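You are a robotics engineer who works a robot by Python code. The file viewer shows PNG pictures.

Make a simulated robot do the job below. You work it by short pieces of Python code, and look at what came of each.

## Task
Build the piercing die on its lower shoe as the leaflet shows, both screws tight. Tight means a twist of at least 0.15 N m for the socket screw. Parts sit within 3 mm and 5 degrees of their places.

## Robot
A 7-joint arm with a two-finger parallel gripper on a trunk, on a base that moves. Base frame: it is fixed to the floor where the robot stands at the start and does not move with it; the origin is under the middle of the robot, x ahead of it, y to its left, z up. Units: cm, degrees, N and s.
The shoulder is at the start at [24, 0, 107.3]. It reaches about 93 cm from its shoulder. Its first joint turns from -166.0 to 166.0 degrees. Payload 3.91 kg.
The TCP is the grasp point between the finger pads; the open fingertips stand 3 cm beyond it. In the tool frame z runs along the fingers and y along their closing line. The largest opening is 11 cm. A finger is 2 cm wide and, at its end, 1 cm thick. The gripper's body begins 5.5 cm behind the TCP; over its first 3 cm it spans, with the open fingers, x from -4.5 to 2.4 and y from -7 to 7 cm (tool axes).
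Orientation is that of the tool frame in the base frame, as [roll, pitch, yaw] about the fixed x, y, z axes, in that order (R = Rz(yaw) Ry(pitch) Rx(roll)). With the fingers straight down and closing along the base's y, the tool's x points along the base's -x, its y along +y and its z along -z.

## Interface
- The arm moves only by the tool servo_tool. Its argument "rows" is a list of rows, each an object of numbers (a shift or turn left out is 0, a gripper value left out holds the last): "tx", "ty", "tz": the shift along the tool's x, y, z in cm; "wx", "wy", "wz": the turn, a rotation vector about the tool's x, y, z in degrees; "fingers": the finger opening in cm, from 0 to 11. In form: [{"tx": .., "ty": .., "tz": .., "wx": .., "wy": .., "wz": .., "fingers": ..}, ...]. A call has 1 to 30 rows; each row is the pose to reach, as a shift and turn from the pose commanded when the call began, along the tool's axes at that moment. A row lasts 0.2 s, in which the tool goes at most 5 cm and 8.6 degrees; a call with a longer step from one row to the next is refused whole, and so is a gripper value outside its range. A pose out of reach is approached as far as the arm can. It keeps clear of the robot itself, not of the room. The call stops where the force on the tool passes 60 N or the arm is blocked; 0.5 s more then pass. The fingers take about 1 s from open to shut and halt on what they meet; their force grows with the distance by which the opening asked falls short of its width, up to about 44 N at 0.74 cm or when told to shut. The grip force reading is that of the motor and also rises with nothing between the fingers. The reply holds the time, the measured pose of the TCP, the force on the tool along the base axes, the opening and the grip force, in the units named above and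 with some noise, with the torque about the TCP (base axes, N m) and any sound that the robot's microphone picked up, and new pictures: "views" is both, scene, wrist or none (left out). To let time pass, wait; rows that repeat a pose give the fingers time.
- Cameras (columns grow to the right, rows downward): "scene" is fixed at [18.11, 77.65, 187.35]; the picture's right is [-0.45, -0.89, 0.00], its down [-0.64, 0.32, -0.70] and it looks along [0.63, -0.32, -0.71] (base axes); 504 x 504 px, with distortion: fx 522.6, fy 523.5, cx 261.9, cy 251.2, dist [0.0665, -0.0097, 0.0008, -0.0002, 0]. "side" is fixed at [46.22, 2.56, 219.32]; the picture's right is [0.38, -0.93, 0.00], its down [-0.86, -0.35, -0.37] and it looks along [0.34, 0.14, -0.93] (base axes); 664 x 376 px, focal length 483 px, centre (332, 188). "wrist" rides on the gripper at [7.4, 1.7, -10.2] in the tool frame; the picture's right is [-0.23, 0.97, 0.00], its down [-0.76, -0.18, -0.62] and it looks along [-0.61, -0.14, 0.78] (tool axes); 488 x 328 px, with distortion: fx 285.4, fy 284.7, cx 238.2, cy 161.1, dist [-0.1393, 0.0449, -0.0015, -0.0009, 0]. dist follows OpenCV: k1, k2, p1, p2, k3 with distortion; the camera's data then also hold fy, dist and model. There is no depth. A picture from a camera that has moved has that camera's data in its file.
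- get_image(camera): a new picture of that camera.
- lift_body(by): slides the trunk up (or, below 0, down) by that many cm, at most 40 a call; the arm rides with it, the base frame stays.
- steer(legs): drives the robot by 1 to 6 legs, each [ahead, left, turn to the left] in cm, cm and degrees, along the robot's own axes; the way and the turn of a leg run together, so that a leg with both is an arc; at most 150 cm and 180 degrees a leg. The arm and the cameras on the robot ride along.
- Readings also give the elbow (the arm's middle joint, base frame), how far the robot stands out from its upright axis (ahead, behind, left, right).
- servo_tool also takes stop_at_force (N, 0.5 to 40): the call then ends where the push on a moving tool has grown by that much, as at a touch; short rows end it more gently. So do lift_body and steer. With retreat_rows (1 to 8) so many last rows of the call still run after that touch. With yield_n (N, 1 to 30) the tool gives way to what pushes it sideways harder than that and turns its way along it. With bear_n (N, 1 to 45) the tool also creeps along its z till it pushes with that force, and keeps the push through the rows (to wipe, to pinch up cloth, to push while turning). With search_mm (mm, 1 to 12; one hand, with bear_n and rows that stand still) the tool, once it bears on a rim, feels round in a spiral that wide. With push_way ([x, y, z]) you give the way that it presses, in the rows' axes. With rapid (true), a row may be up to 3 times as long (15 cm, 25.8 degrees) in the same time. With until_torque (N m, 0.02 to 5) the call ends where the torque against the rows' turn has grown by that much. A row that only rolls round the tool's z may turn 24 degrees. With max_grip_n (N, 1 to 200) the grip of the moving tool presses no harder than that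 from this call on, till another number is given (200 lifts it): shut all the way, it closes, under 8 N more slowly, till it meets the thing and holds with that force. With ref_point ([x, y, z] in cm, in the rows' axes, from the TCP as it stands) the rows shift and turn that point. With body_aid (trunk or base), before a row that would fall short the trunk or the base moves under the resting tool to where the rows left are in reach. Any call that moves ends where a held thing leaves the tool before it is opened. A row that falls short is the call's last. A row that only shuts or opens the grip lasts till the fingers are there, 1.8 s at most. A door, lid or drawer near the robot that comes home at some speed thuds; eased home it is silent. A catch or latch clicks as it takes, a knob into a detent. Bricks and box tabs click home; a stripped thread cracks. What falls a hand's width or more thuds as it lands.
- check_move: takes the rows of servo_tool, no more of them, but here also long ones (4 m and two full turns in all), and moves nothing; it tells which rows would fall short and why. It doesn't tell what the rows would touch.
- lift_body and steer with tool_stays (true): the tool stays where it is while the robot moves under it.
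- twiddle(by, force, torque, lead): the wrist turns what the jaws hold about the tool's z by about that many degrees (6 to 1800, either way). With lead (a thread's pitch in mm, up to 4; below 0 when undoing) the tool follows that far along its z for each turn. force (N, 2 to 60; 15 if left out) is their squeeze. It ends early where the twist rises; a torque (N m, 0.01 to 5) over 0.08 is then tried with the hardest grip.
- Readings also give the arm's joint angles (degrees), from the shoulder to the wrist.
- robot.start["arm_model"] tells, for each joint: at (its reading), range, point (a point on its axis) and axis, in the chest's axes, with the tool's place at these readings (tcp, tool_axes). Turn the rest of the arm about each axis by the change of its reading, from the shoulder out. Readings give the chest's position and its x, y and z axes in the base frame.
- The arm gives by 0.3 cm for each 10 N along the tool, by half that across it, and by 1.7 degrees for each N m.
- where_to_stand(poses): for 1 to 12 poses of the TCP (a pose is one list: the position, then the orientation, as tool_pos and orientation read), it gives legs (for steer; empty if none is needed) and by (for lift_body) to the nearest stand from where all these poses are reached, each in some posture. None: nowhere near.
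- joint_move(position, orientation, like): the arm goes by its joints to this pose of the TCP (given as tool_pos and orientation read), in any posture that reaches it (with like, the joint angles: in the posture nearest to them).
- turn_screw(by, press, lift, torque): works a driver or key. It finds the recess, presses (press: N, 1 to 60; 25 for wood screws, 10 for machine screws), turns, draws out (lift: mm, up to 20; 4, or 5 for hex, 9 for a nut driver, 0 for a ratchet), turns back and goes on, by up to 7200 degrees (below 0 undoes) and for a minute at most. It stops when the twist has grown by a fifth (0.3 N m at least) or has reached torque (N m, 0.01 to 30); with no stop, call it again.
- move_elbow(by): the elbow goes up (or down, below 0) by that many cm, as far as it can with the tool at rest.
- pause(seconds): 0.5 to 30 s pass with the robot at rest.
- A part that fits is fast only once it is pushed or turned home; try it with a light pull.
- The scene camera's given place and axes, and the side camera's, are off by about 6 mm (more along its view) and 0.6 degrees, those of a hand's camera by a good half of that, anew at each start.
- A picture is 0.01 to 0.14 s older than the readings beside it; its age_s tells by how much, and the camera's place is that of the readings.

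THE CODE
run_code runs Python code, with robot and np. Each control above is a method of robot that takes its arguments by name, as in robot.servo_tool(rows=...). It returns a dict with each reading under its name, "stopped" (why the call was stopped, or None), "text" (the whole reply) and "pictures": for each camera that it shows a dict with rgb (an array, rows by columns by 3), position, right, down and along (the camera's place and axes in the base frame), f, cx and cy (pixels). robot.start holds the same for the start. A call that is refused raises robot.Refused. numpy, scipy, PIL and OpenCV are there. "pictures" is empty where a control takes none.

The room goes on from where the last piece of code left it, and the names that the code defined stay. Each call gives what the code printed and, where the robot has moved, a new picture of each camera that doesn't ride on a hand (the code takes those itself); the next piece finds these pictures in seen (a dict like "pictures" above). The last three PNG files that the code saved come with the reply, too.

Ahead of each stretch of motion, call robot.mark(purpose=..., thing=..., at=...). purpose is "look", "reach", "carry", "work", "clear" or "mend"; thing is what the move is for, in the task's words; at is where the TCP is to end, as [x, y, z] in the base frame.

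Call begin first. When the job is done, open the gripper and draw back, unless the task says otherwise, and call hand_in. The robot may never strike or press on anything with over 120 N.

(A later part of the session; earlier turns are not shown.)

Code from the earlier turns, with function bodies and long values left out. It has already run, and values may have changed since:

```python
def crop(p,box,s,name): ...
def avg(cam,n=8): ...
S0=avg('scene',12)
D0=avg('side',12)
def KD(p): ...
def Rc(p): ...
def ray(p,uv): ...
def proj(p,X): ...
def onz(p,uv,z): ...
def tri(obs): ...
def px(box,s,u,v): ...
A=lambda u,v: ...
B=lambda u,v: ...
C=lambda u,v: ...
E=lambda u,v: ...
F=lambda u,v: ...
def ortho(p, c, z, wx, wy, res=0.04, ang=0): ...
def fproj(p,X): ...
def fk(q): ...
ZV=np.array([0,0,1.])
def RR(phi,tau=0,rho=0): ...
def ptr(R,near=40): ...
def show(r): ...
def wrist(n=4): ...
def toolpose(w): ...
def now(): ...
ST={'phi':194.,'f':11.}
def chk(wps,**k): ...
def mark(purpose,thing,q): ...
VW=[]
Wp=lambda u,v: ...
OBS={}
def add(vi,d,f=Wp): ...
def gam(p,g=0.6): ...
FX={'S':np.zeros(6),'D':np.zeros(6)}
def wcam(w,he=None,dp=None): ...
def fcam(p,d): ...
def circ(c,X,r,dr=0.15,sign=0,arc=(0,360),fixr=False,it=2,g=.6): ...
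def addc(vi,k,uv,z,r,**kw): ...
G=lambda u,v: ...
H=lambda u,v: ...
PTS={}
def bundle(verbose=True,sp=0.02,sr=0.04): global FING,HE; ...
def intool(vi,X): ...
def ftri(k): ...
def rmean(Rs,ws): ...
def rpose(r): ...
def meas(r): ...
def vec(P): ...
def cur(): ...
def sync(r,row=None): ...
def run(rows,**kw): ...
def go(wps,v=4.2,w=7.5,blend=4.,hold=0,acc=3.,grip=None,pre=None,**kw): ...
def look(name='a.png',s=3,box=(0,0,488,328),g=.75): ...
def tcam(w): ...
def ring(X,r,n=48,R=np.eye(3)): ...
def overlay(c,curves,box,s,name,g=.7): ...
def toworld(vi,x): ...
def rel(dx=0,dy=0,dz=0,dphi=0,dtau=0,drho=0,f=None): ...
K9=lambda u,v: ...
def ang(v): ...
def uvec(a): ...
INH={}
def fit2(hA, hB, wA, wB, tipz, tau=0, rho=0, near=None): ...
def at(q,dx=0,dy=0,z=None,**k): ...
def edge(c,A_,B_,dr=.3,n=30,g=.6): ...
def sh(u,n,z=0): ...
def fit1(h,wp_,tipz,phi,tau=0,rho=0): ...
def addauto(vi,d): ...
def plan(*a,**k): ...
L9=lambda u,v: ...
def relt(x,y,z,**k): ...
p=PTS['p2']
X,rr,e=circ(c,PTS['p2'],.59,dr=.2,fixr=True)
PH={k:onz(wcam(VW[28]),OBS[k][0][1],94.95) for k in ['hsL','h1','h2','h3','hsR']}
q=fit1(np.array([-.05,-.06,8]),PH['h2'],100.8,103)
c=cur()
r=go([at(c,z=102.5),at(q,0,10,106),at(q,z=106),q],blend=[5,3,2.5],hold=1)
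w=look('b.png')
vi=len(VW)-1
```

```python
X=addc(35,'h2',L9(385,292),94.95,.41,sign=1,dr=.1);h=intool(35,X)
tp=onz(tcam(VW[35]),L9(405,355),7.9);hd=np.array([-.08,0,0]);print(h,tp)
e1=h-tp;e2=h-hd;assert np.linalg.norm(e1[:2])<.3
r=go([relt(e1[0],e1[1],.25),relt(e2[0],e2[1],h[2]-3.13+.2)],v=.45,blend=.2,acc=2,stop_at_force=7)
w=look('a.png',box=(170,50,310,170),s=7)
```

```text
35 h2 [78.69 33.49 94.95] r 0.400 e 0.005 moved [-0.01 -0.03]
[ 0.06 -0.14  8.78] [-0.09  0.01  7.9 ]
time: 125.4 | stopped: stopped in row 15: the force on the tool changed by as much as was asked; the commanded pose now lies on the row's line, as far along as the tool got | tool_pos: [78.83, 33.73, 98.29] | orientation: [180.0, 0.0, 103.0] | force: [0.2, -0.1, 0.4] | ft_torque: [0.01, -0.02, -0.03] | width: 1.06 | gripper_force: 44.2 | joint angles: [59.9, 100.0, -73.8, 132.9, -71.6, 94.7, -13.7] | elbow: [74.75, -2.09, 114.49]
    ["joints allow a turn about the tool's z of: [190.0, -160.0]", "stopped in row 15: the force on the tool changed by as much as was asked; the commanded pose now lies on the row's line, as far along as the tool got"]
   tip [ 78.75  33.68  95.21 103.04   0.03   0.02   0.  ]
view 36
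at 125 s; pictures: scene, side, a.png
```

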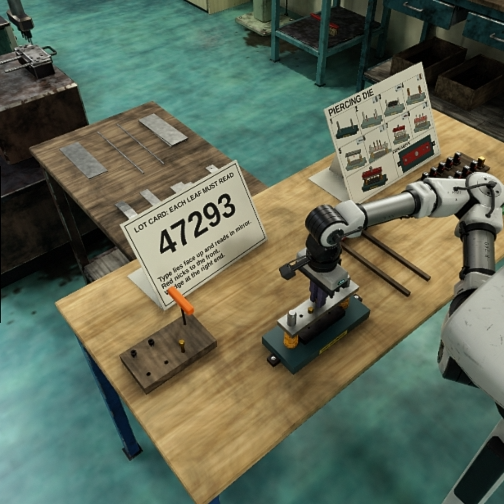

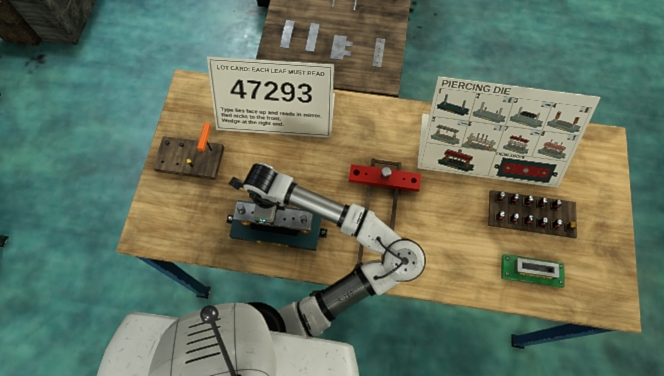

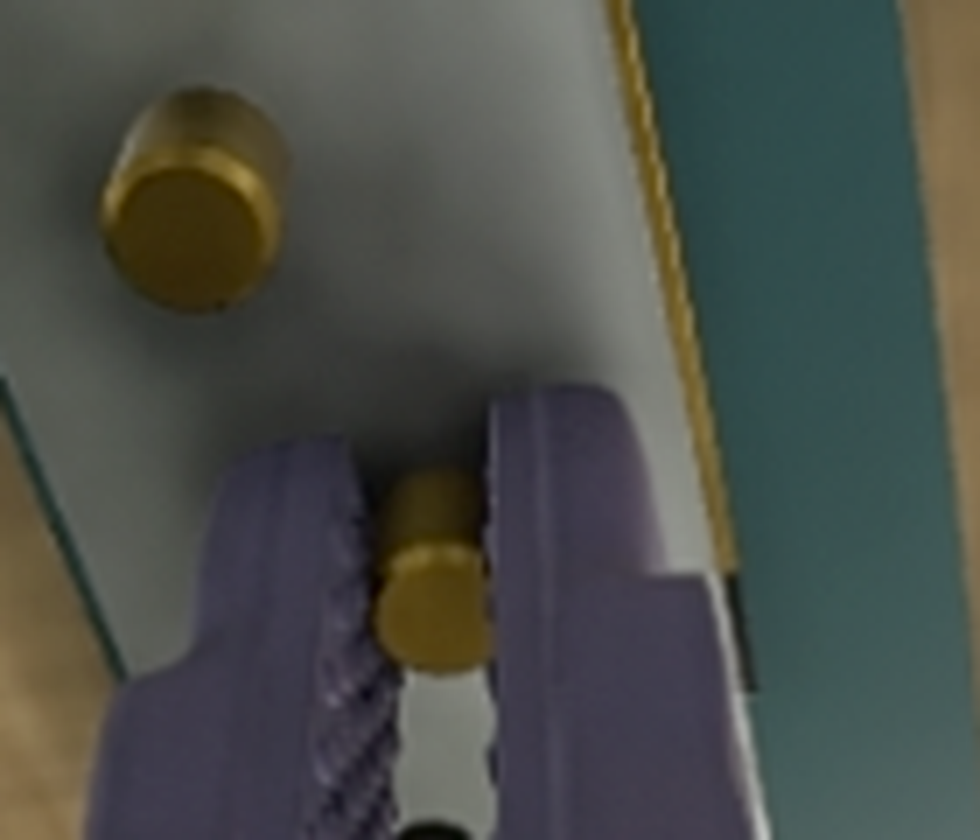

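```python
def boxc(cen,a,l,wd,h):
    u=uvec(a);v=uvec(a+90);P_=[]
    cs=[np.array(cen)+i*l/2*u+j*wd/2*v+k*h/2*ZV for i in(-1,1) for j in(-1,1) for k in(-1,1)]
    for i in range(8):
        for b in (1,2,4):
            if not i&b: P_+=list(np.linspace(cs[i],cs[i|b],25 if b==4 else 8))
    return np.array(P_)
kh=onz(wcam(VW[34]),Wp(1006,569),87.4);print(kh)
bx=boxc([kh[0],kh[1]+.08,96.3],13.5,8,1.7,1.7)
overlay(fcam(S0,FX['S']),[bx,ring(kh,.35)],(155,275,215,335),12,'a.png',g=1)
overlay(fcam(D0,FX['D']),[bx,ring(kh,.35)],(180,112,230,162),14,'b.png',g=1)
```

```text
[92.31 61.11 87.4 ]
at 125 s; pictures: a.png, b.png
```

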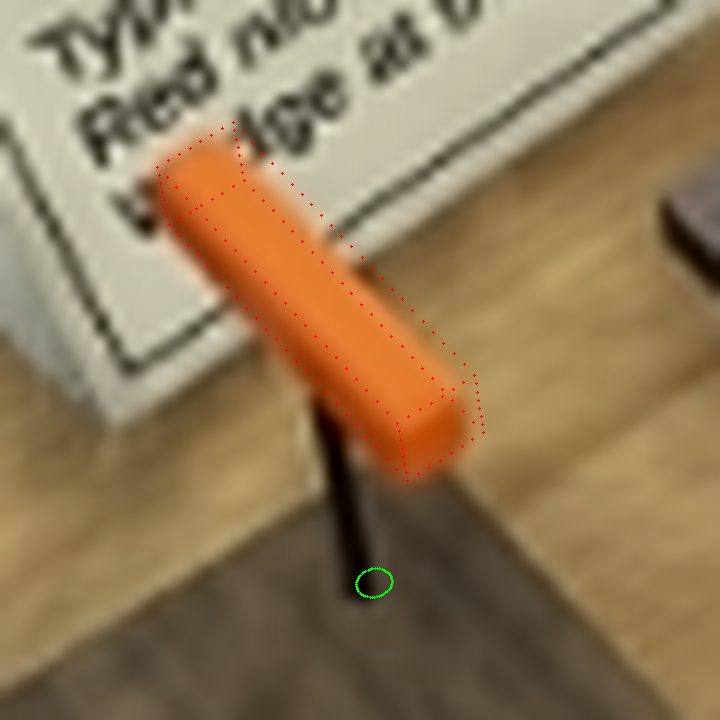

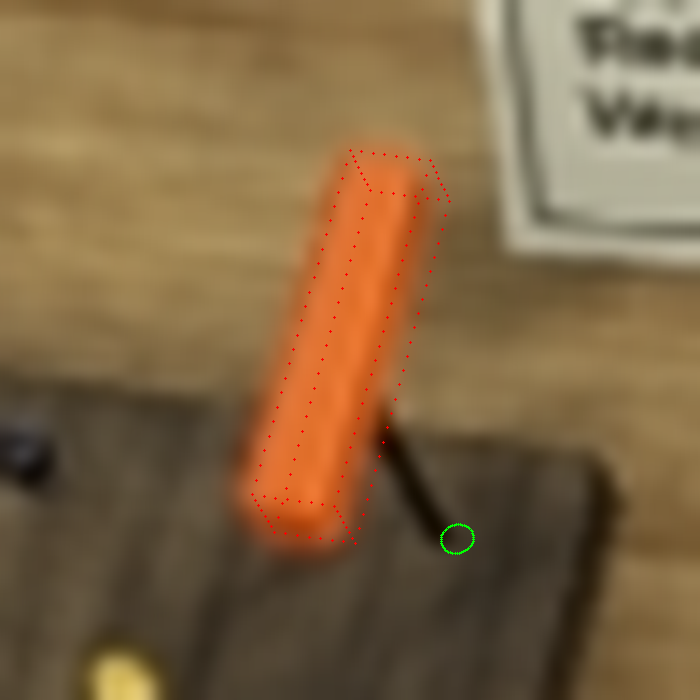

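```python
c=cur();mark('clear','second punch',c)
run([{'fingers':2.4}])
w=look('b.png',box=(170,50,310,200),s=6)
q=np.array([85.3,64.33,90.3,103,0,0,2.4]);mark('reach','third punch',q)
c=cur()
r=go([at(c,z=102.5),at(q,z=101.5),q],blend=[2.5,3],hold=1)
w=look();vi=len(VW)-1;c=wcam(w)
X,rr,e=circ(c,[85.3,64.3,91.17],.59,dr=.2,fixr=True);hd=intool(vi,X);print(X,e,hd)
```

```text
time: 126.1 | stopped: None | tool_pos: [78.83, 33.73, 98.29] | orientation: [180.0, 0.0, 103.0] | force: [0.2, 0.9, -0.1] | ft_torque: [0.01, 0.0, 0.03] | width: 2.42 | gripper_force: 0.2 | joint angles: [59.9, 100.0, -73.8, 132.9, -71.6, 94.7, -13.7] | elbow: [74.75, -2.09, 114.49]
    ['mean force: [-0.08, -0.36, 0.08]', "joints allow a turn about the tool's z of: [190.0, -160.0]"]
   meas-cmd [-0.  0. -0.] [0. 0. 0.] read-cam [0.15 0.1  0.16]
   tip [ 78.75  33.68  95.21 103.04   0.03   0.02   2.4 ]
view 37
time: 129.7 | stopped: None | tool_pos: [85.31, 64.25, 93.4] | orientation: [180.0, 0.0, 102.9] | force: [0.6, -0.1, -0.4] | ft_torque: [0.03, 0.02, 0.0] | width: 2.42 | gripper_force: 0.0 | joint angles: [7.8, 101.7, -93.2, 85.7, -78.1, 87.8, -11.6] | elbow: [82.61, 28.34, 114.76]
    ["joints allow a turn about the tool's z of: [190.0, -160.0]"]
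   meas-cmd [-0.1  -0.1   0.09] [-0.    0.01 -0.02] read-cam [0.22 0.05 0.02]
   tip [ 85.23  64.26  90.36 102.98   0.     0.01   2.4 ]
view 38
[85.35 64.37 91.17] 0.022164218919583034 [0.08 0.14 2.19]
at 130 s; pictures: scene, side, b.png, a.png
```

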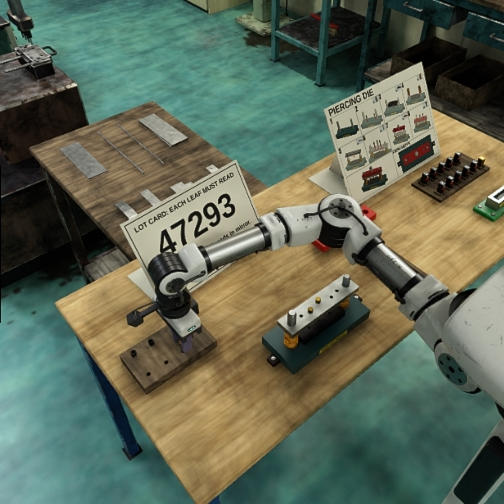

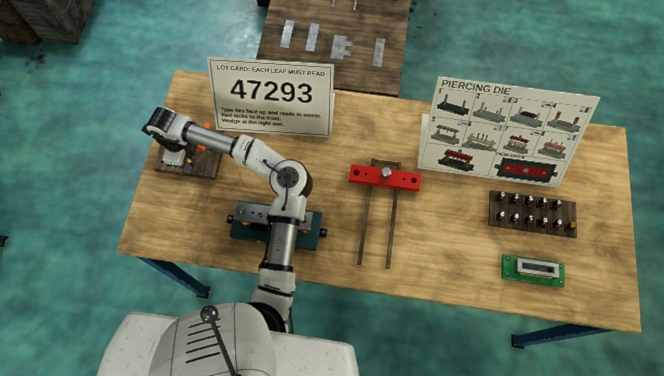

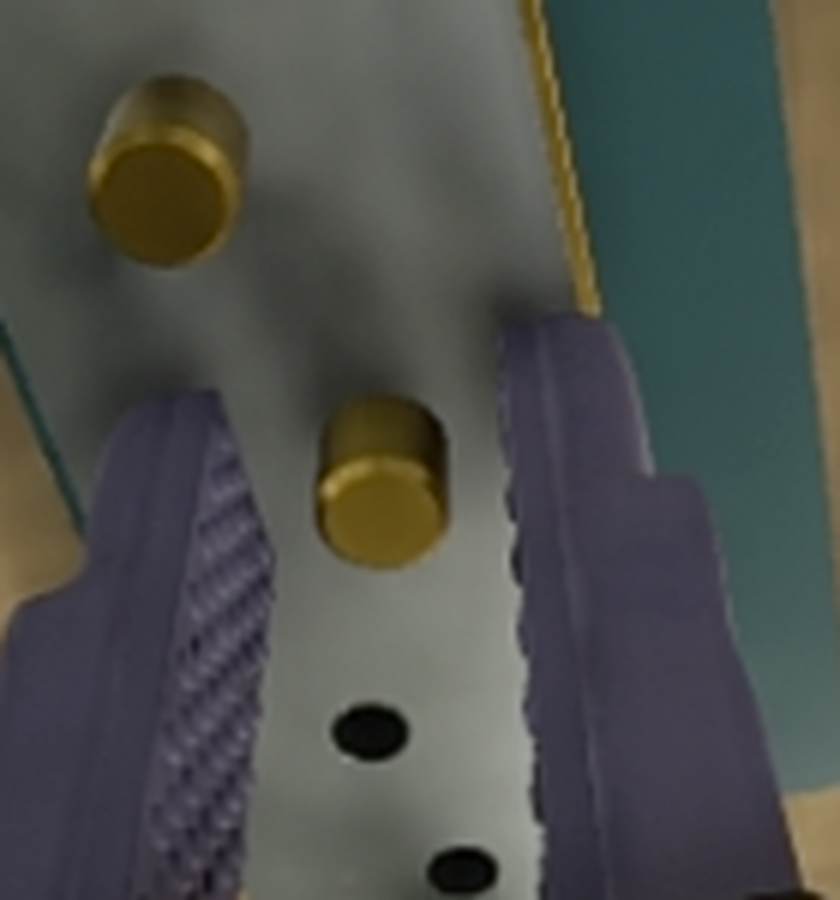

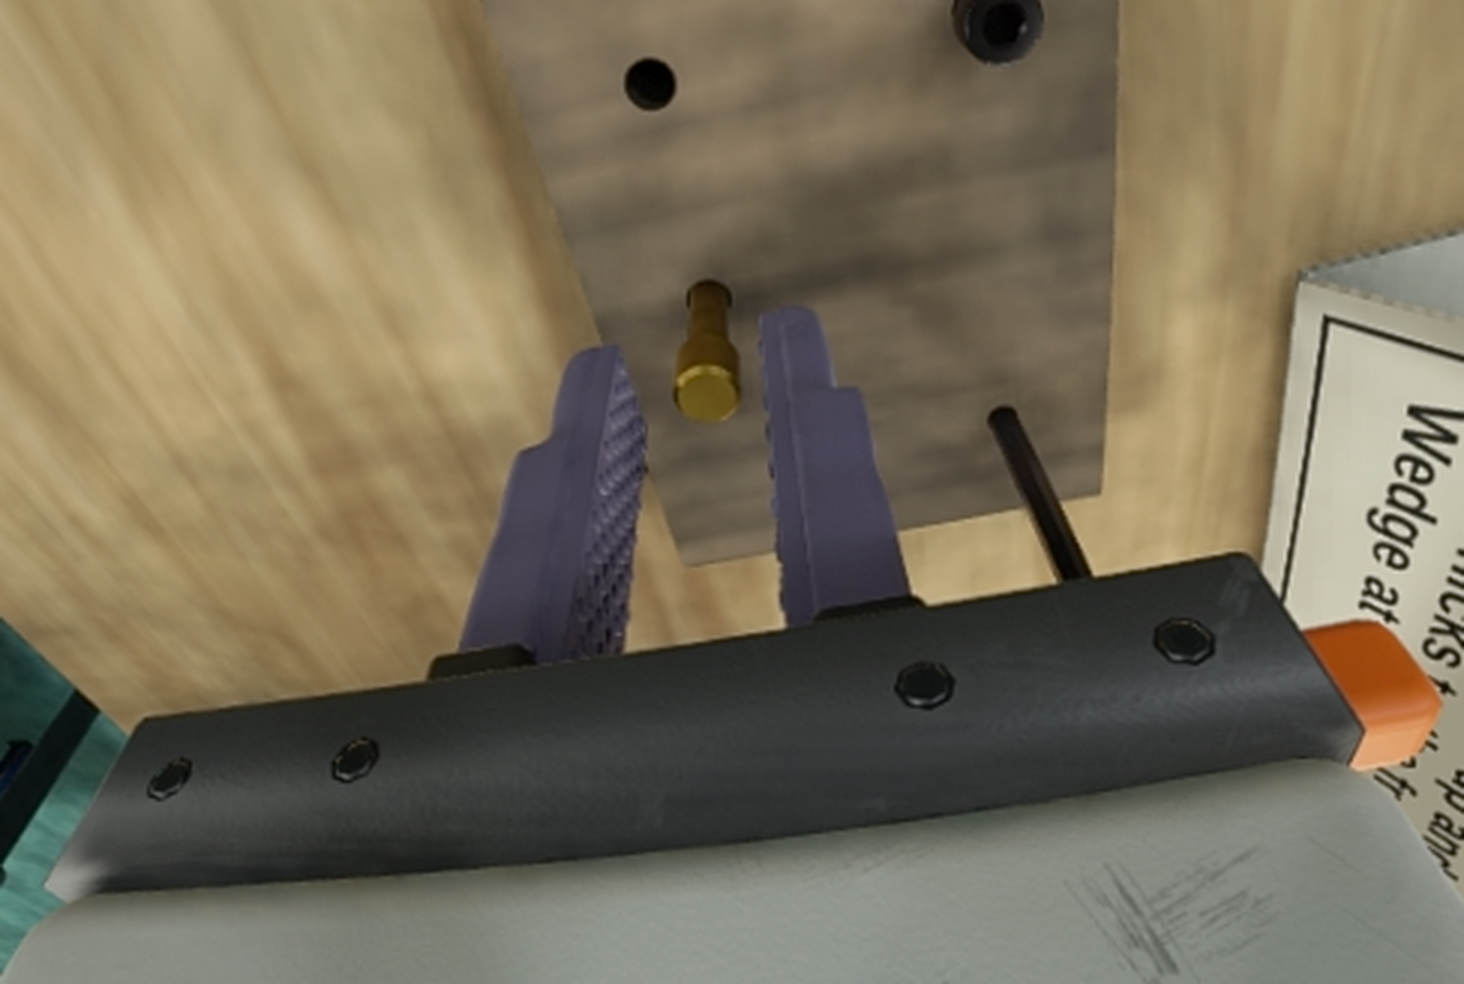

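```python
addc(37,'h3',px((170,50),6,371,732),94.95,.41,sign=1,dr=.1);addc(37,'hsR',px((170,50),6,463,871),94.95,.41,sign=1,dr=.1)
r=run([{'ty':.11,'tz':.12},{'ty':.11,'tz':.12,'fingers':0}]);assert .95<r['width']<1.25
q=fit1(np.array([.05,0,8]),PH['h3'],100.8,103);c=cur();mark('carry','third punch',at(q,z=95.2))
r=go([at(c,z=103.5),at(q,z=105),q],blend=[3.5,2.2],hold=1)
w=look('b.png');vi=len(VW)-1
crop(gam(w),(190,50,290,160),9,'a.png')
```

```text
37 h3 [78.59 30.01 94.95] r 0.396 e 0.005 moved [-0.01 -0.02]
37 hsR [79.62 27.92 94.95] r 0.397 e 0.005 moved [-0.01 -0.01]
time: 130.6 | stopped: None | tool_pos: [85.38, 64.3, 93.11] | orientation: [180.0, 0.0, 102.9] | force: [0.2, 0.5, 1.3] | ft_torque: [0.02, 0.0, 0.02] | width: 1.05 | gripper_force: 43.7 | joint angles: [7.7, 101.5, -93.3, 85.3, -78.2, 87.7, -11.9] | elbow: [82.61, 28.41, 114.53]
    ["joints allow a turn about the tool's z of: [190.0, -160.0]"]
   meas-cmd [ 0.02 -0.03 -0.01] [-0.02  0.04  0.01] read-cam [-0.05 -0.01 -0.16]
   tip [ 85.39  64.31  90.19 103.01  -0.01   0.04   0.  ]
time: 134.0 | stopped: None | tool_pos: [78.48, 29.97, 103.63] | orientation: [180.0, 0.0, 103.0] | force: [0.6, -0.2, -0.6] | ft_torque: [-0.04, 0.06, 0.03] | width: 1.05 | gripper_force: 44.5 | joint angles: [67.4, 104.4, -65.8, 131.4, -63.0, 97.7, -20.0] | elbow: [71.3, -4.76, 117.55]
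    ["joints allow a turn about the tool's z of: [70.0, -160.0]"]
   meas-cmd [-0.17  0.05 -0.16] [-0.01 -0.01  0.01] read-cam [ 0.12  0.01 -0.02]
   tip [ 78.48  29.95 100.7  103.01  -0.01  -0.     0.  ]
view 39
at 134 s; pictures: scene, side, b.png, a.png
```

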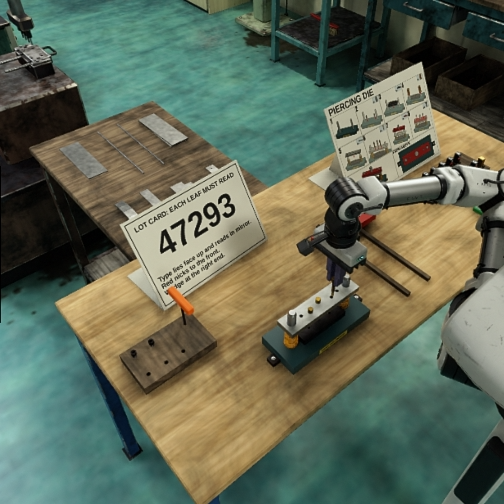

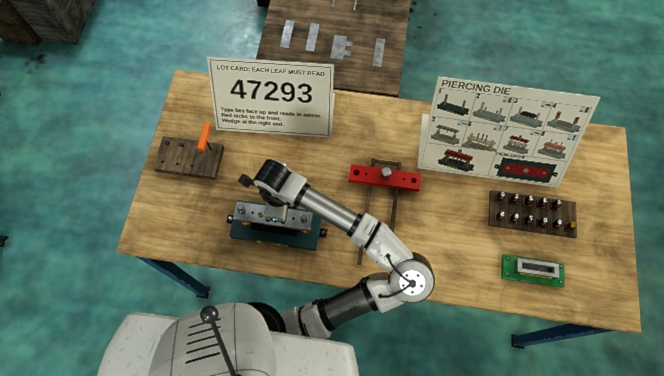

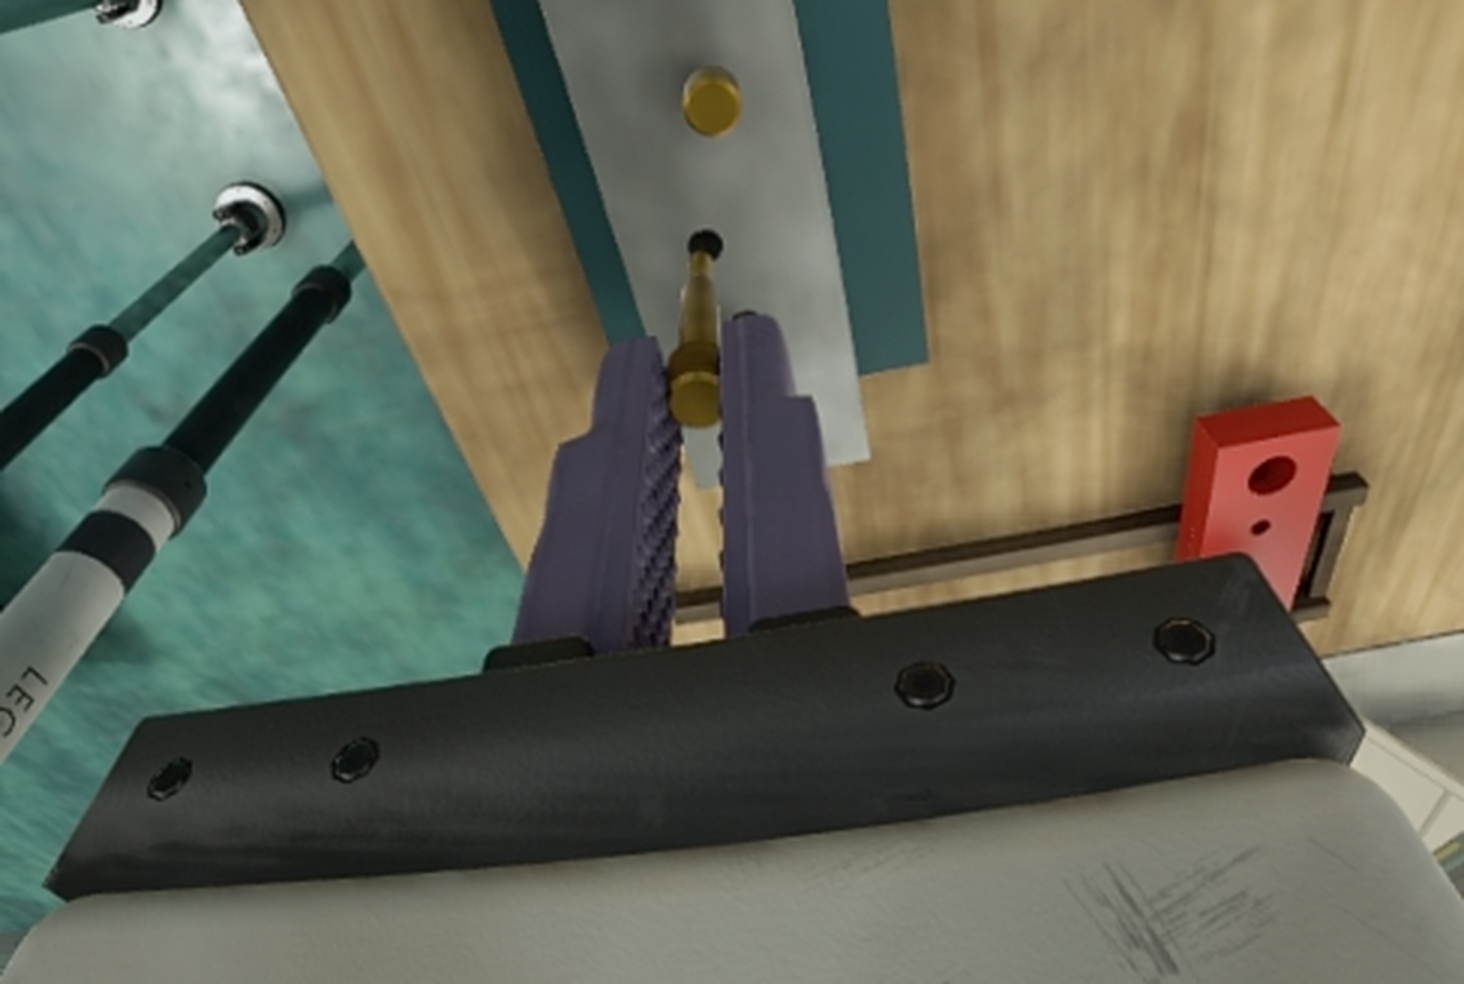

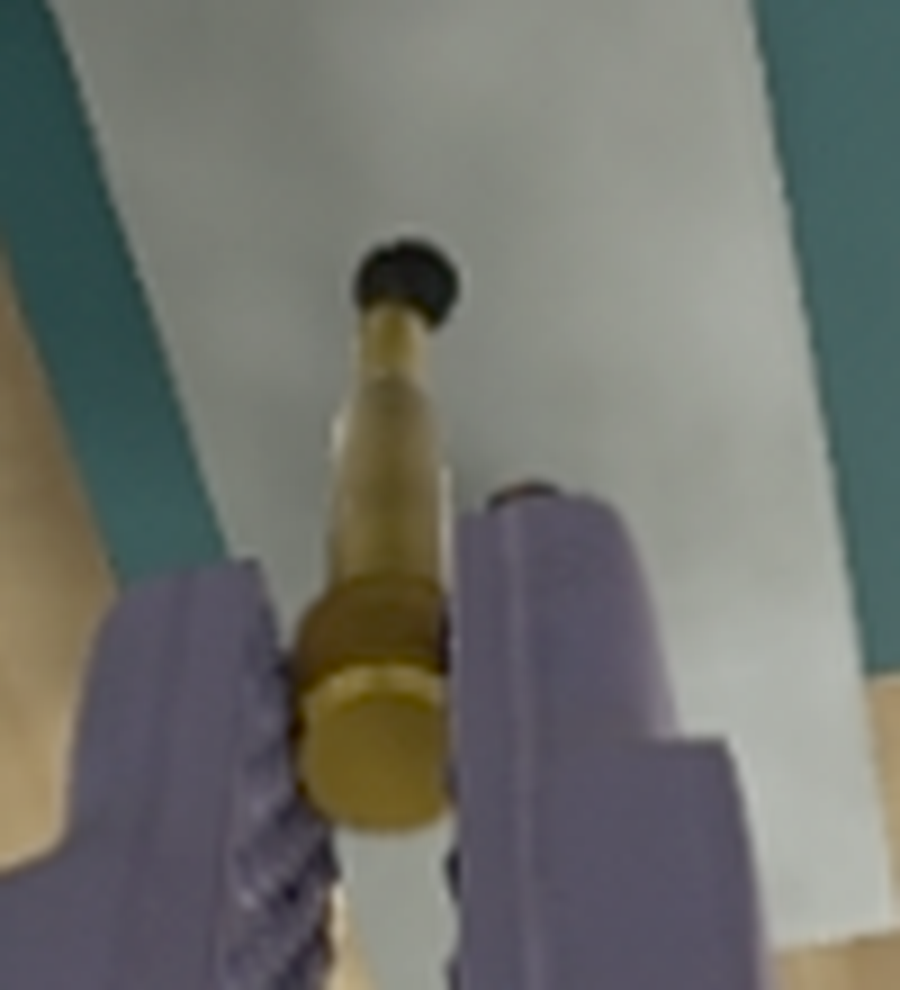

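```python
X=addc(39,'h3',L9(407,285),94.95,.41,sign=1,dr=.1,fixr=True);h=intool(39,X)
tp=onz(tcam(VW[39]),L9(392,331),8.0);hd=np.array([.04,-.02,0]);print(h,tp)
e1=h-tp;e2=h-hd;assert np.linalg.norm(e1[:2])<.3
r=go([relt(e1[0],e1[1],.25),relt(e2[0]*.7,e2[1]*.7,h[2]-3.25+.2)],v=.45,blend=.2,acc=2,stop_at_force=7)
w=look('a.png',box=(170,30,310,170),s=7)
```

```text
39 h3 [78.51 30.04 94.95] r 0.410 e 0.009 moved [-0.01 -0.04]
[0.09 0.05 8.75] [ 0.08 -0.05  8.  ]
time: 137.3 | stopped: None | tool_pos: [78.63, 30.01, 98.2] | orientation: [179.9, -0.1, 102.9] | force: [-1.1, 0.7, 4.0] | ft_torque: [0.01, 0.01, 0.0] | width: 1.05 | gripper_force: 43.9 | joint angles: [67.5, 101.0, -73.3, 135.2, -70.4, 93.5, -19.0] | elbow: [71.89, -5.23, 114.95]
    ["joints allow a turn about the tool's z of: [110.0, -160.0]"]
   meas-cmd [-0.08  0.06  0.15] [ 0.06 -0.05 -0.02] read-cam [ 0.24 -0.03 -0.02]
   tip [ 78.54  30.01  95.16 102.98   0.03  -0.05   0.  ]
view 40
at 137 s; pictures: scene, side, a.png
```

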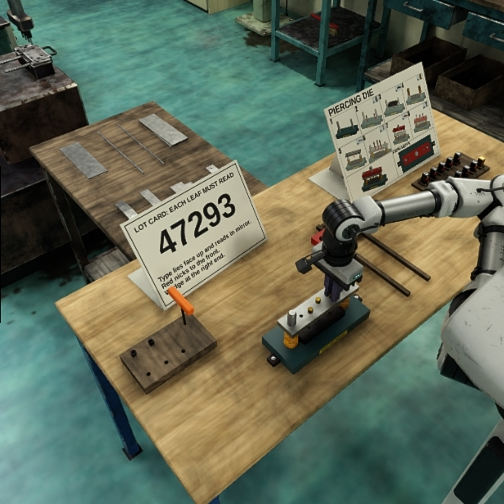

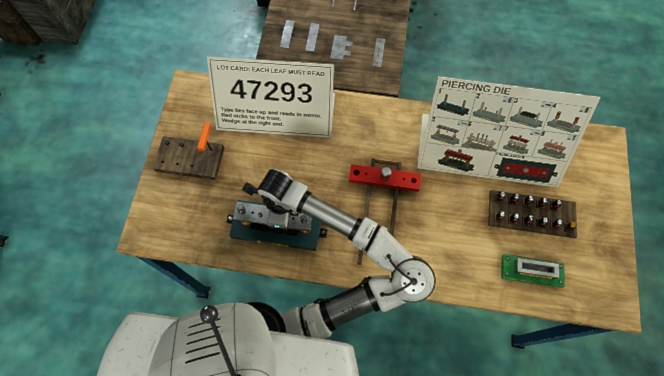

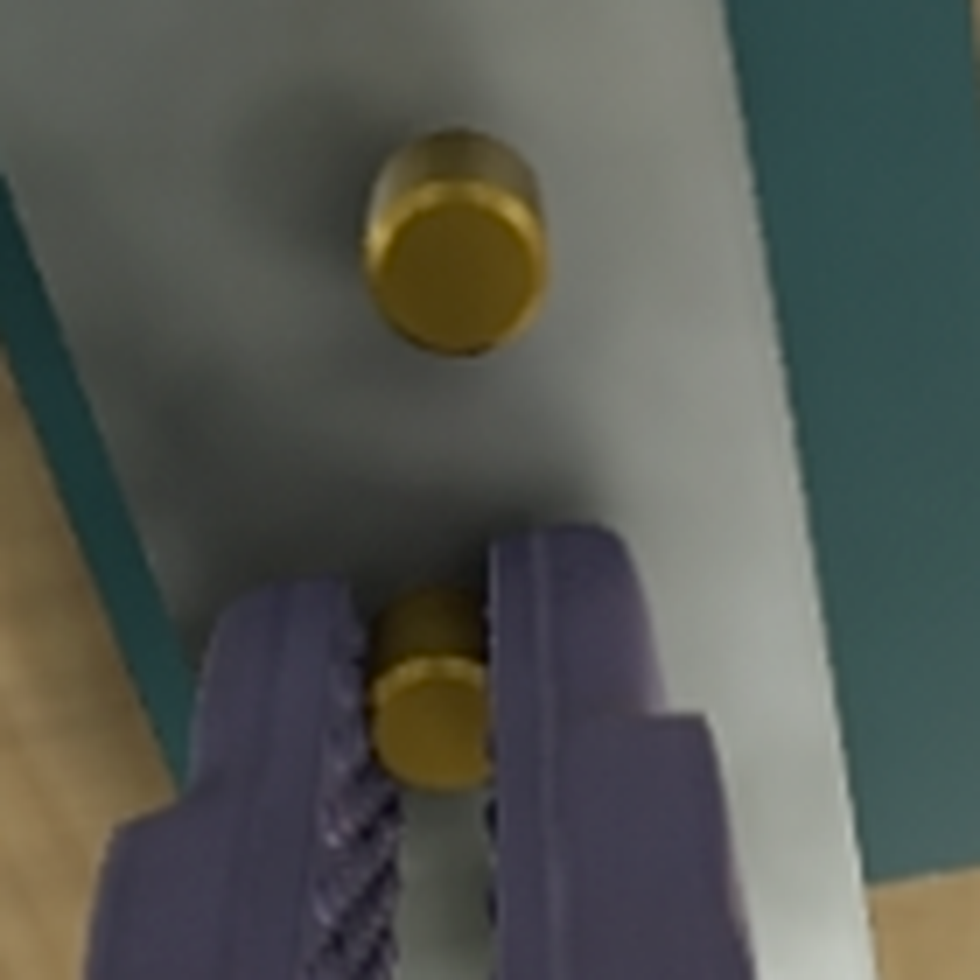

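```python
c=cur();mark('clear','third punch',c)
run([{'fingers':2.4}])
w=look('b.png',box=(170,30,310,200),s=5)
rl,rr_=ftri('redL'),ftri('redR');rc=(rl+rr_)/2;a=ang(rl-rr_);print(rc,a)
q=np.array([rc[0],rc[1],90.5,a,0,0,6.8]);mark('reach','upper shoe',at(q,z=86.4))
c=cur()
r=go([at(c,z=102),at(q,z=99),q],blend=[2.5,4],hold=1)
w=look()
```

```text
time: 138.5 | stopped: None | tool_pos: [78.64, 30.02, 98.2] | orientation: [180.0, 0.0, 103.0] | force: [0.9, 0.0, 0.5] | ft_torque: [0.0, -0.01, 0.01] | width: 2.44 | gripper_force: 0.1 | joint angles: [67.4, 101.1, -73.3, 135.1, -70.4, 93.6, -18.9] | elbow: [71.63, -5.38, 115.33]
    ['mean force: [0.08, -0.06, 0.28]', "joints allow a turn about the tool's z of: [110.0, -160.0]"]
   meas-cmd [-0.05  0.05  0.11] [-0.07  0.03  0.03] read-cam [ 0.24 -0.03 -0.02]
   tip [ 78.54  30.01  95.17 103.02  -0.04   0.02   2.4 ]
view 41
[103.51   9.57  88.32] 103.35381378713731
time: 141.7 | stopped: None | tool_pos: [103.48, 9.47, 93.35] | orientation: [179.6, 0.0, 102.9] | force: [-0.7, 0.2, -0.4] | ft_torque: [-0.01, 0.0, 0.0] | width: 6.76 | gripper_force: 0.1 | joint angles: [69.6, 95.8, -86.4, 87.4, -84.5, 93.5, -70.8] | elbow: [70.87, -6.69, 111.05]
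    ["joints allow a turn about the tool's z of: [250.0, -100.0]"]
   meas-cmd [-0.12 -0.14 -0.08] [ 0.03 -0.33 -0.43] read-cam [ 0.17  0.08 -0.14]
   tip [103.45   9.48  90.45 103.01  -0.03  -0.26   6.8 ]
view 42
at 142 s; pictures: scene, side, b.png, a.png
```

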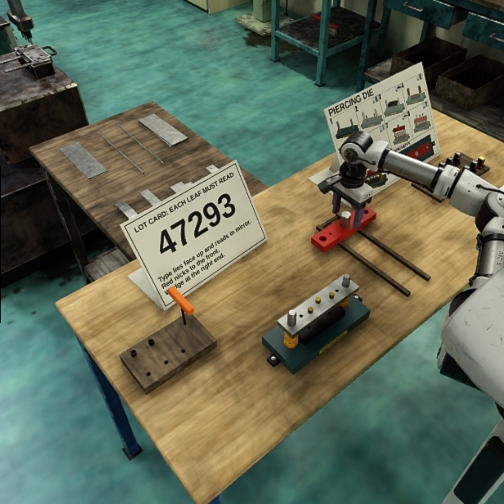

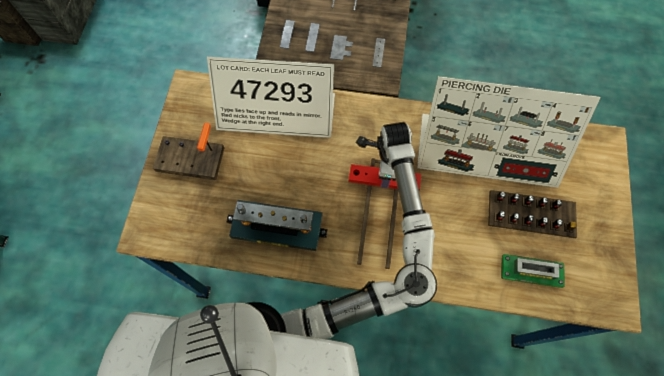

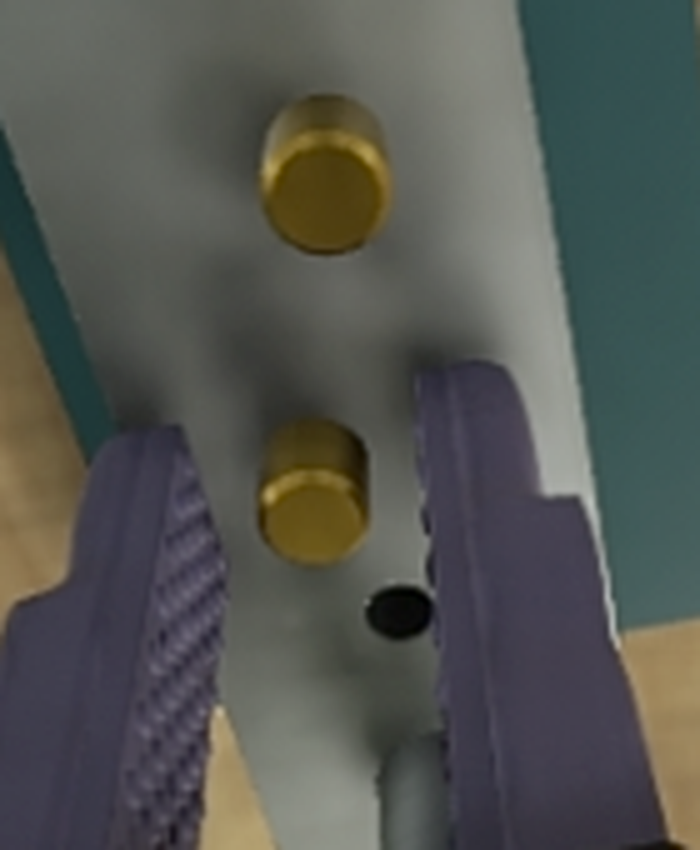

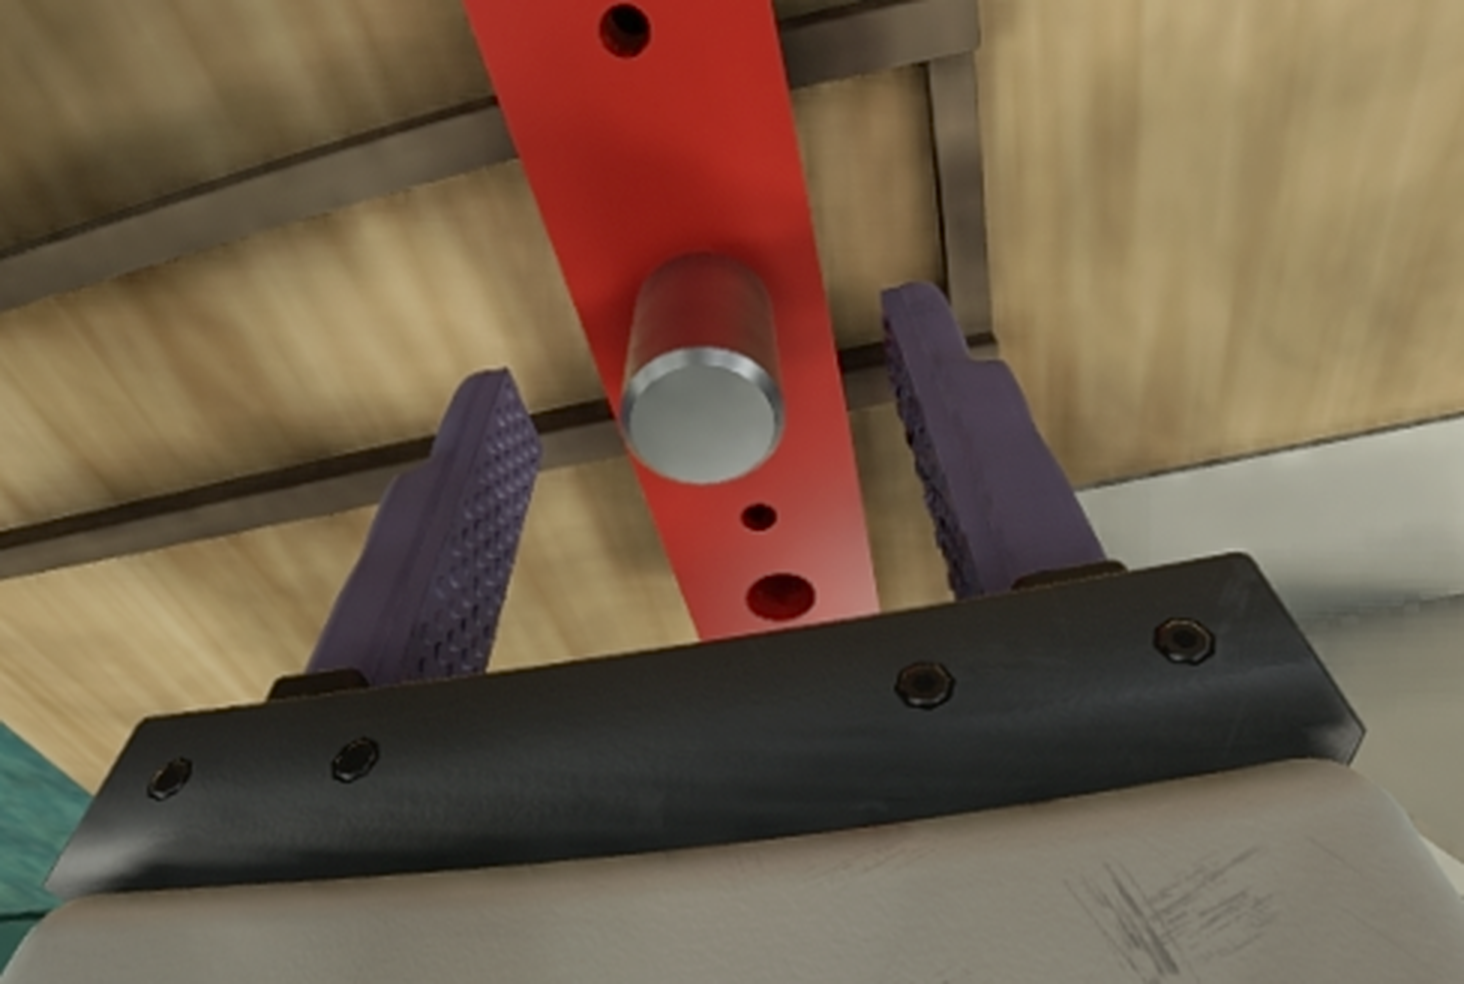

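```python
addc(42,'redsL',Wp(624,30),88.3,.44,sign=1,dr=.1);addc(42,'redsR',Wp(758,517),88.3,.44,sign=1,dr=.1);addc(42,'redR',Wp(780,596),88.3,.92,sign=1,dr=.1)
addc(42,'shank',Wp(701,425),92,1.15,dr=.1)
addc(39,'redL',Wp(1271,474),88.3,1.0,sign=1,dr=.15);addc(39,'redsL',Wp(1260,526),88.3,.44,sign=1,dr=.15);add(39,{'shoeBR':(928,363)})
bundle(['redsL','redsR','redR','redL','shank','pilL','pilR','h1','h2','h3','hsL','hsR'],sp=.07,sr=.08)
for k in ['redL','redsL','shank','redsR','redR']: print(k,intool(42,PTS[k]))
x=(intool(42,PTS['redsL'])+intool(42,PTS['redsR']))/2;da=-ang(intool(42,PTS['redsL'])-intool(42,PTS['redR']));print(x,da);assert np.linalg.norm(x[:2])<.4 and abs(da)<1.5
q=relt(x[0],x[1],x[2]-1.15,dphi=da);mark('reach','upper shoe',q)
r=go([q],v=1.6,acc=2,hold=1,grip=0)
w=look();vi=len(VW)-1;c=wcam(w)
for k,r_,sg in [('redsL',.44,1),('shank',1.15,0)]:
    X,rr,e=circ(c,PTS[k],r_,dr=.15,sign=sg,it=3);INH[k]=intool(vi,X);print(k,X-PTS[k],rr,round(e,3),INH[k],fproj(c,X)[0]*3)
```

```text
42 redsL [102.2   15.03  88.3 ] r 0.434 e 0.005 moved [ 0.01 -0.01]
42 redsR [104.78   4.16  88.3 ] r 0.423 e 0.007 moved [ 0.01 -0.01]
42 redR [105.45   1.35  88.3 ] r 0.895 e 0.009 moved [ 0.01 -0.06]
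42 shank [103.49   9.37  92.  ] r 1.232 e 0.009 moved [ 0.01 -0.05]
39 redL [101.46  17.91  88.3 ] r 0.990 e 0.014 moved [ 0.06 -0.07]
39 redsL [102.12  15.09  88.3 ] r 0.387 e 0.008 moved [ 0.03 -0.06]
HE [ 0.66  0.38 -0.51  0.03 -0.09 -0.15] sd [0.03 0.02 0.08 0.07 0.1  0.06] fing [0.96 3.03 0.08]
{'S': array([-0.64,  0.17,  0.79,  0.43,  0.22,  0.28]), 'D': array([-0.23,  0.1 ,  0.16,  0.12,  0.03, -0.03])}
{'prior': 0.5, 'fing': 0.45, 0: 1.11, 1: 0.35, 2: 0.29, 4: 0.23, 6: 0.09, 7: 0.52, 9: 0.1, 11: 0.29, 14: 0.2, 15: 0.03, 17: 0.41, 20: 0.09, 22: 0.43, 24: 0.11, 28: 0.34, 29: 0.23, 30: 0.35, 31: 0.27, 32: 0.06, 34: 0.16, 35: 0.11, 37: 0.18, 39: 0.16, 42: 0.1, 'S': 0.52, 'D': 0.67, 'g': 0.18}
pilL [76.33 41.69 98.73] [0.03 0.03 0.09] 4
pilR [80.25 25.16 98.03] [0.03 0.04 0.09] 2
redR [105.46   1.31  88.29] [0.04 0.05 0.09] 2
redsR [104.79   4.13  88.3 ] [0.04 0.05 0.09] 2
hsL [76.98 38.88 95.07] [0.03 0.04 0.15] 3
h1 [77.02 36.56 95.07] [0.03 0.06 0.15] 2
h2 [78.76 33.54 95.07] [0.03 0.07 0.15] 2
h3 [78.56 30.07 95.07] [0.03 0.09 0.15] 3
hsR [79.57 27.99 95.07] [0.03 0.11 0.15] 2
redsL [102.21  15.02  88.3 ] [0.04 0.04 0.09] 2
shank [103.5    9.47  92.15] [0.04 0.06 0.12] 1
redL [101.55  17.84  88.3 ] [0.05 0.05 0.09] 1
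dp rms [0.04 0.03 0.05 0.01 0.01 0.02]
redL [8.58 0.02 5.16]
redsL [5.69 0.02 5.16]
shank [-0.02  0.05  1.31]
redsR [-5.51  0.09  5.17]
redR [-8.41  0.1   5.18]
[0.09 0.05 5.16] 0.32273207757798006
time: 144.0 | stopped: None | tool_pos: [103.38, 9.56, 89.42] | orientation: [179.8, 0.1, 103.4] | force: [0.0, -1.6, 0.5] | ft_torque: [0.05, -0.11, -0.02] | width: 4.99 | gripper_force: 43.9 | joint angles: [69.7, 92.9, -89.3, 88.0, -87.1, 90.6, -71.0] | elbow: [71.09, -6.6, 109.21]
    ['mean force: [0.03, -0.01, 0.46]', "joints allow a turn about the tool's z of: [240.0, -100.0]"]
   meas-cmd [-0.11 -0.09 -0.01] [ 0.05 -0.12 -0.19] read-cam [-0.05  0.03 -0.07]
   tip [103.45   9.58  86.46 103.44   0.01  -0.17   0.  ]
view 43
redsL [-0.06  0.04  0.  ] 0.43473484209943897 0.001 [5.63 0.01 1.16] [596.97  89.23]
shank [-0.05 -0.03  0.  ] 1.2278697401033454 0.014 [-0.13 -0.02 -2.7 ] [694.02 605.31]
at 144 s; pictures: scene, side, a.png
```

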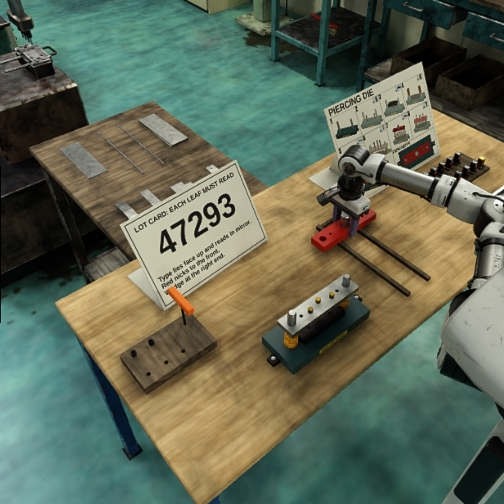

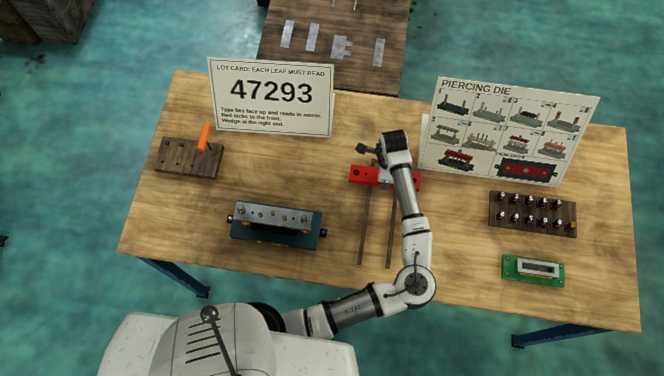

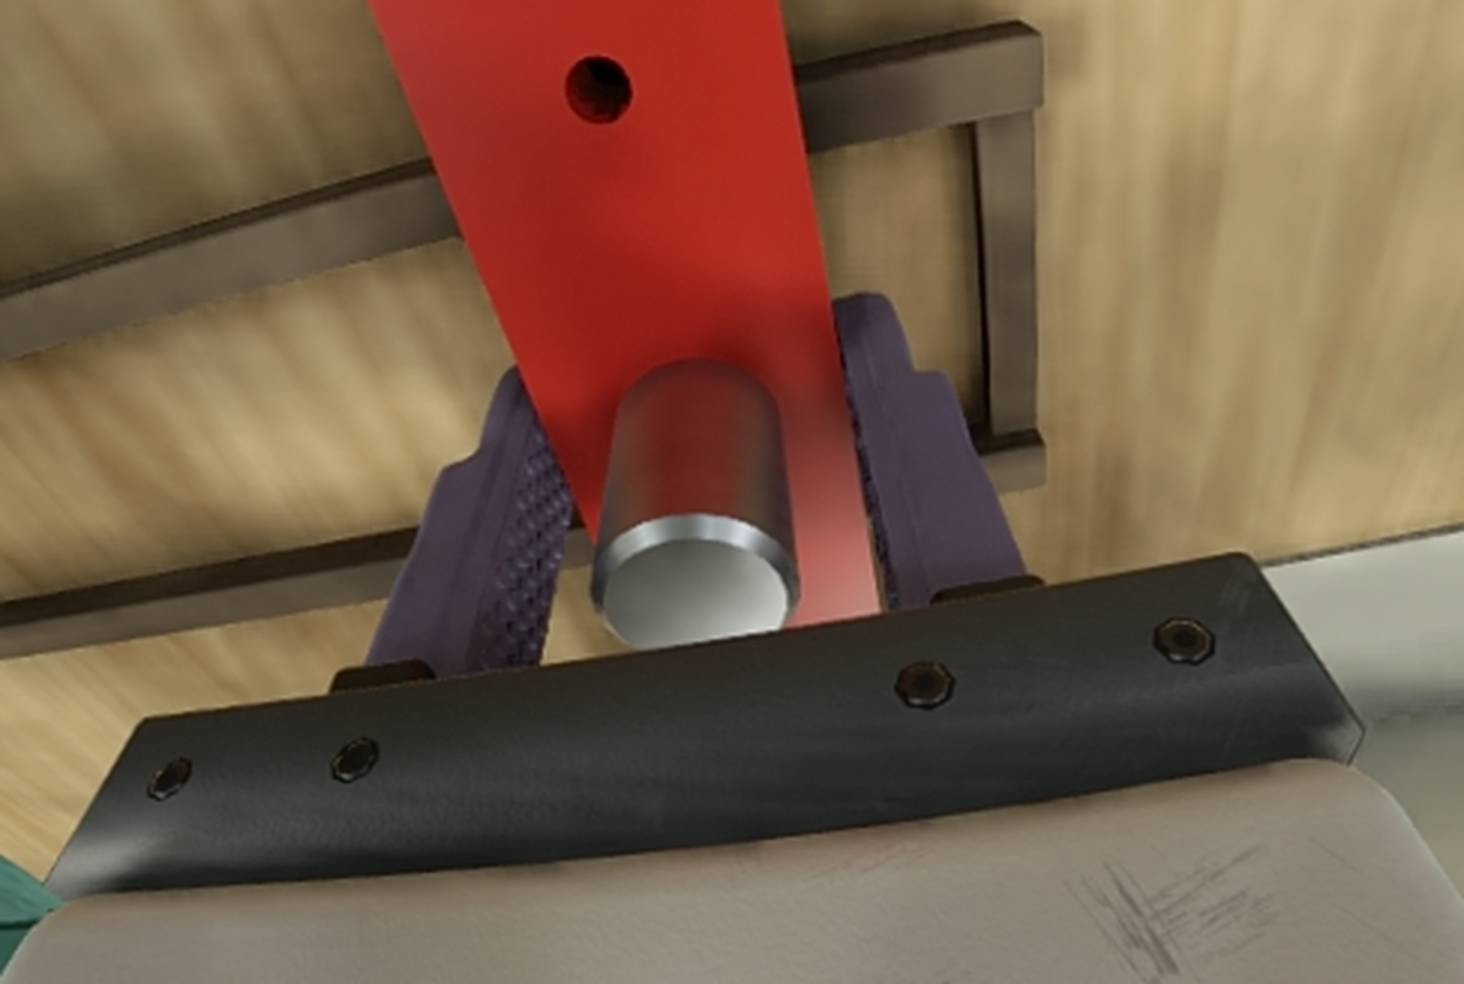

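```python
hB=np.array([8.52,0.0,3.5]);hS=np.array([-8.48,-.01,3.5])
q=fit2(hS,hB,PTS['pilR'],PTS['pilL'],100.3,0,0,near=103);print(q);c=cur()
mark('carry','upper shoe',at(q,z=95.5))
r=go([at(c,z=99),at(q,9,-8.5,103),at(q,z=103),q],v=3,acc=5,blend=[6,5,1.8],hold=1)
w=look();vi=len(VW)-1;print(toworld(vi,hB),PTS['pilL'],toworld(vi,hS),PTS['pilR'])
c=wcam(w)
for k,r_,sg in [('redsL',.44,1),('shank',1.22,0)]:
    X,rr,e=circ(c,toworld(vi,INH[k]),r_,dr=.1,sign=sg,it=3);print(k,rr,intool(vi,X)-INH[k])
SC=(PTS['pilL']+PTS['pilR'])/2;SC[2]=PTS['holeL'][2]
ed=edge(c,sh(-3.5,5.46),sh(5,5.46));print(ed)
crop(avg('scene'),(260,230,380,370),7,'b.png')
```

```text
[ 78.3   33.41 100.3  103.35   0.     0.     0.  ]
time: 148.8 | stopped: None | tool_pos: [78.34, 33.35, 103.2] | orientation: [179.8, 0.1, 103.4] | force: [-0.3, 0.4, -7.5] | ft_torque: [-0.02, -0.03, 0.02] | width: 4.99 | gripper_force: 44.2 | joint angles: [62.2, 107.8, -68.4, 130.3, -62.8, 93.9, -17.0] | elbow: [73.07, -1.99, 119.34]
    ["joints allow a turn about the tool's z of: [70.0, -160.0]"]
   meas-cmd [ 0.06 -0.07  0.02] [-0.04 -0.27  0.09] read-cam [-0.04  0.03 -0.23]
   tip [ 78.35  33.36 100.31 103.43  -0.08  -0.2    0.  ]
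view 44
[76.37 41.64 99.8 ] [76.33 41.69 98.73] [80.31 25.11 99.82] [80.25 25.16 98.03]
redsL 0.40689931817964103 [-0.03  0.    0.  ]
shank 1.2203312483327398 [ 0.02 -0.   -0.  ]
(np.float64(-0.06), np.float64(0.22), np.float64(0.011))
at 149 s; pictures: scene, side, a.png, b.png
```

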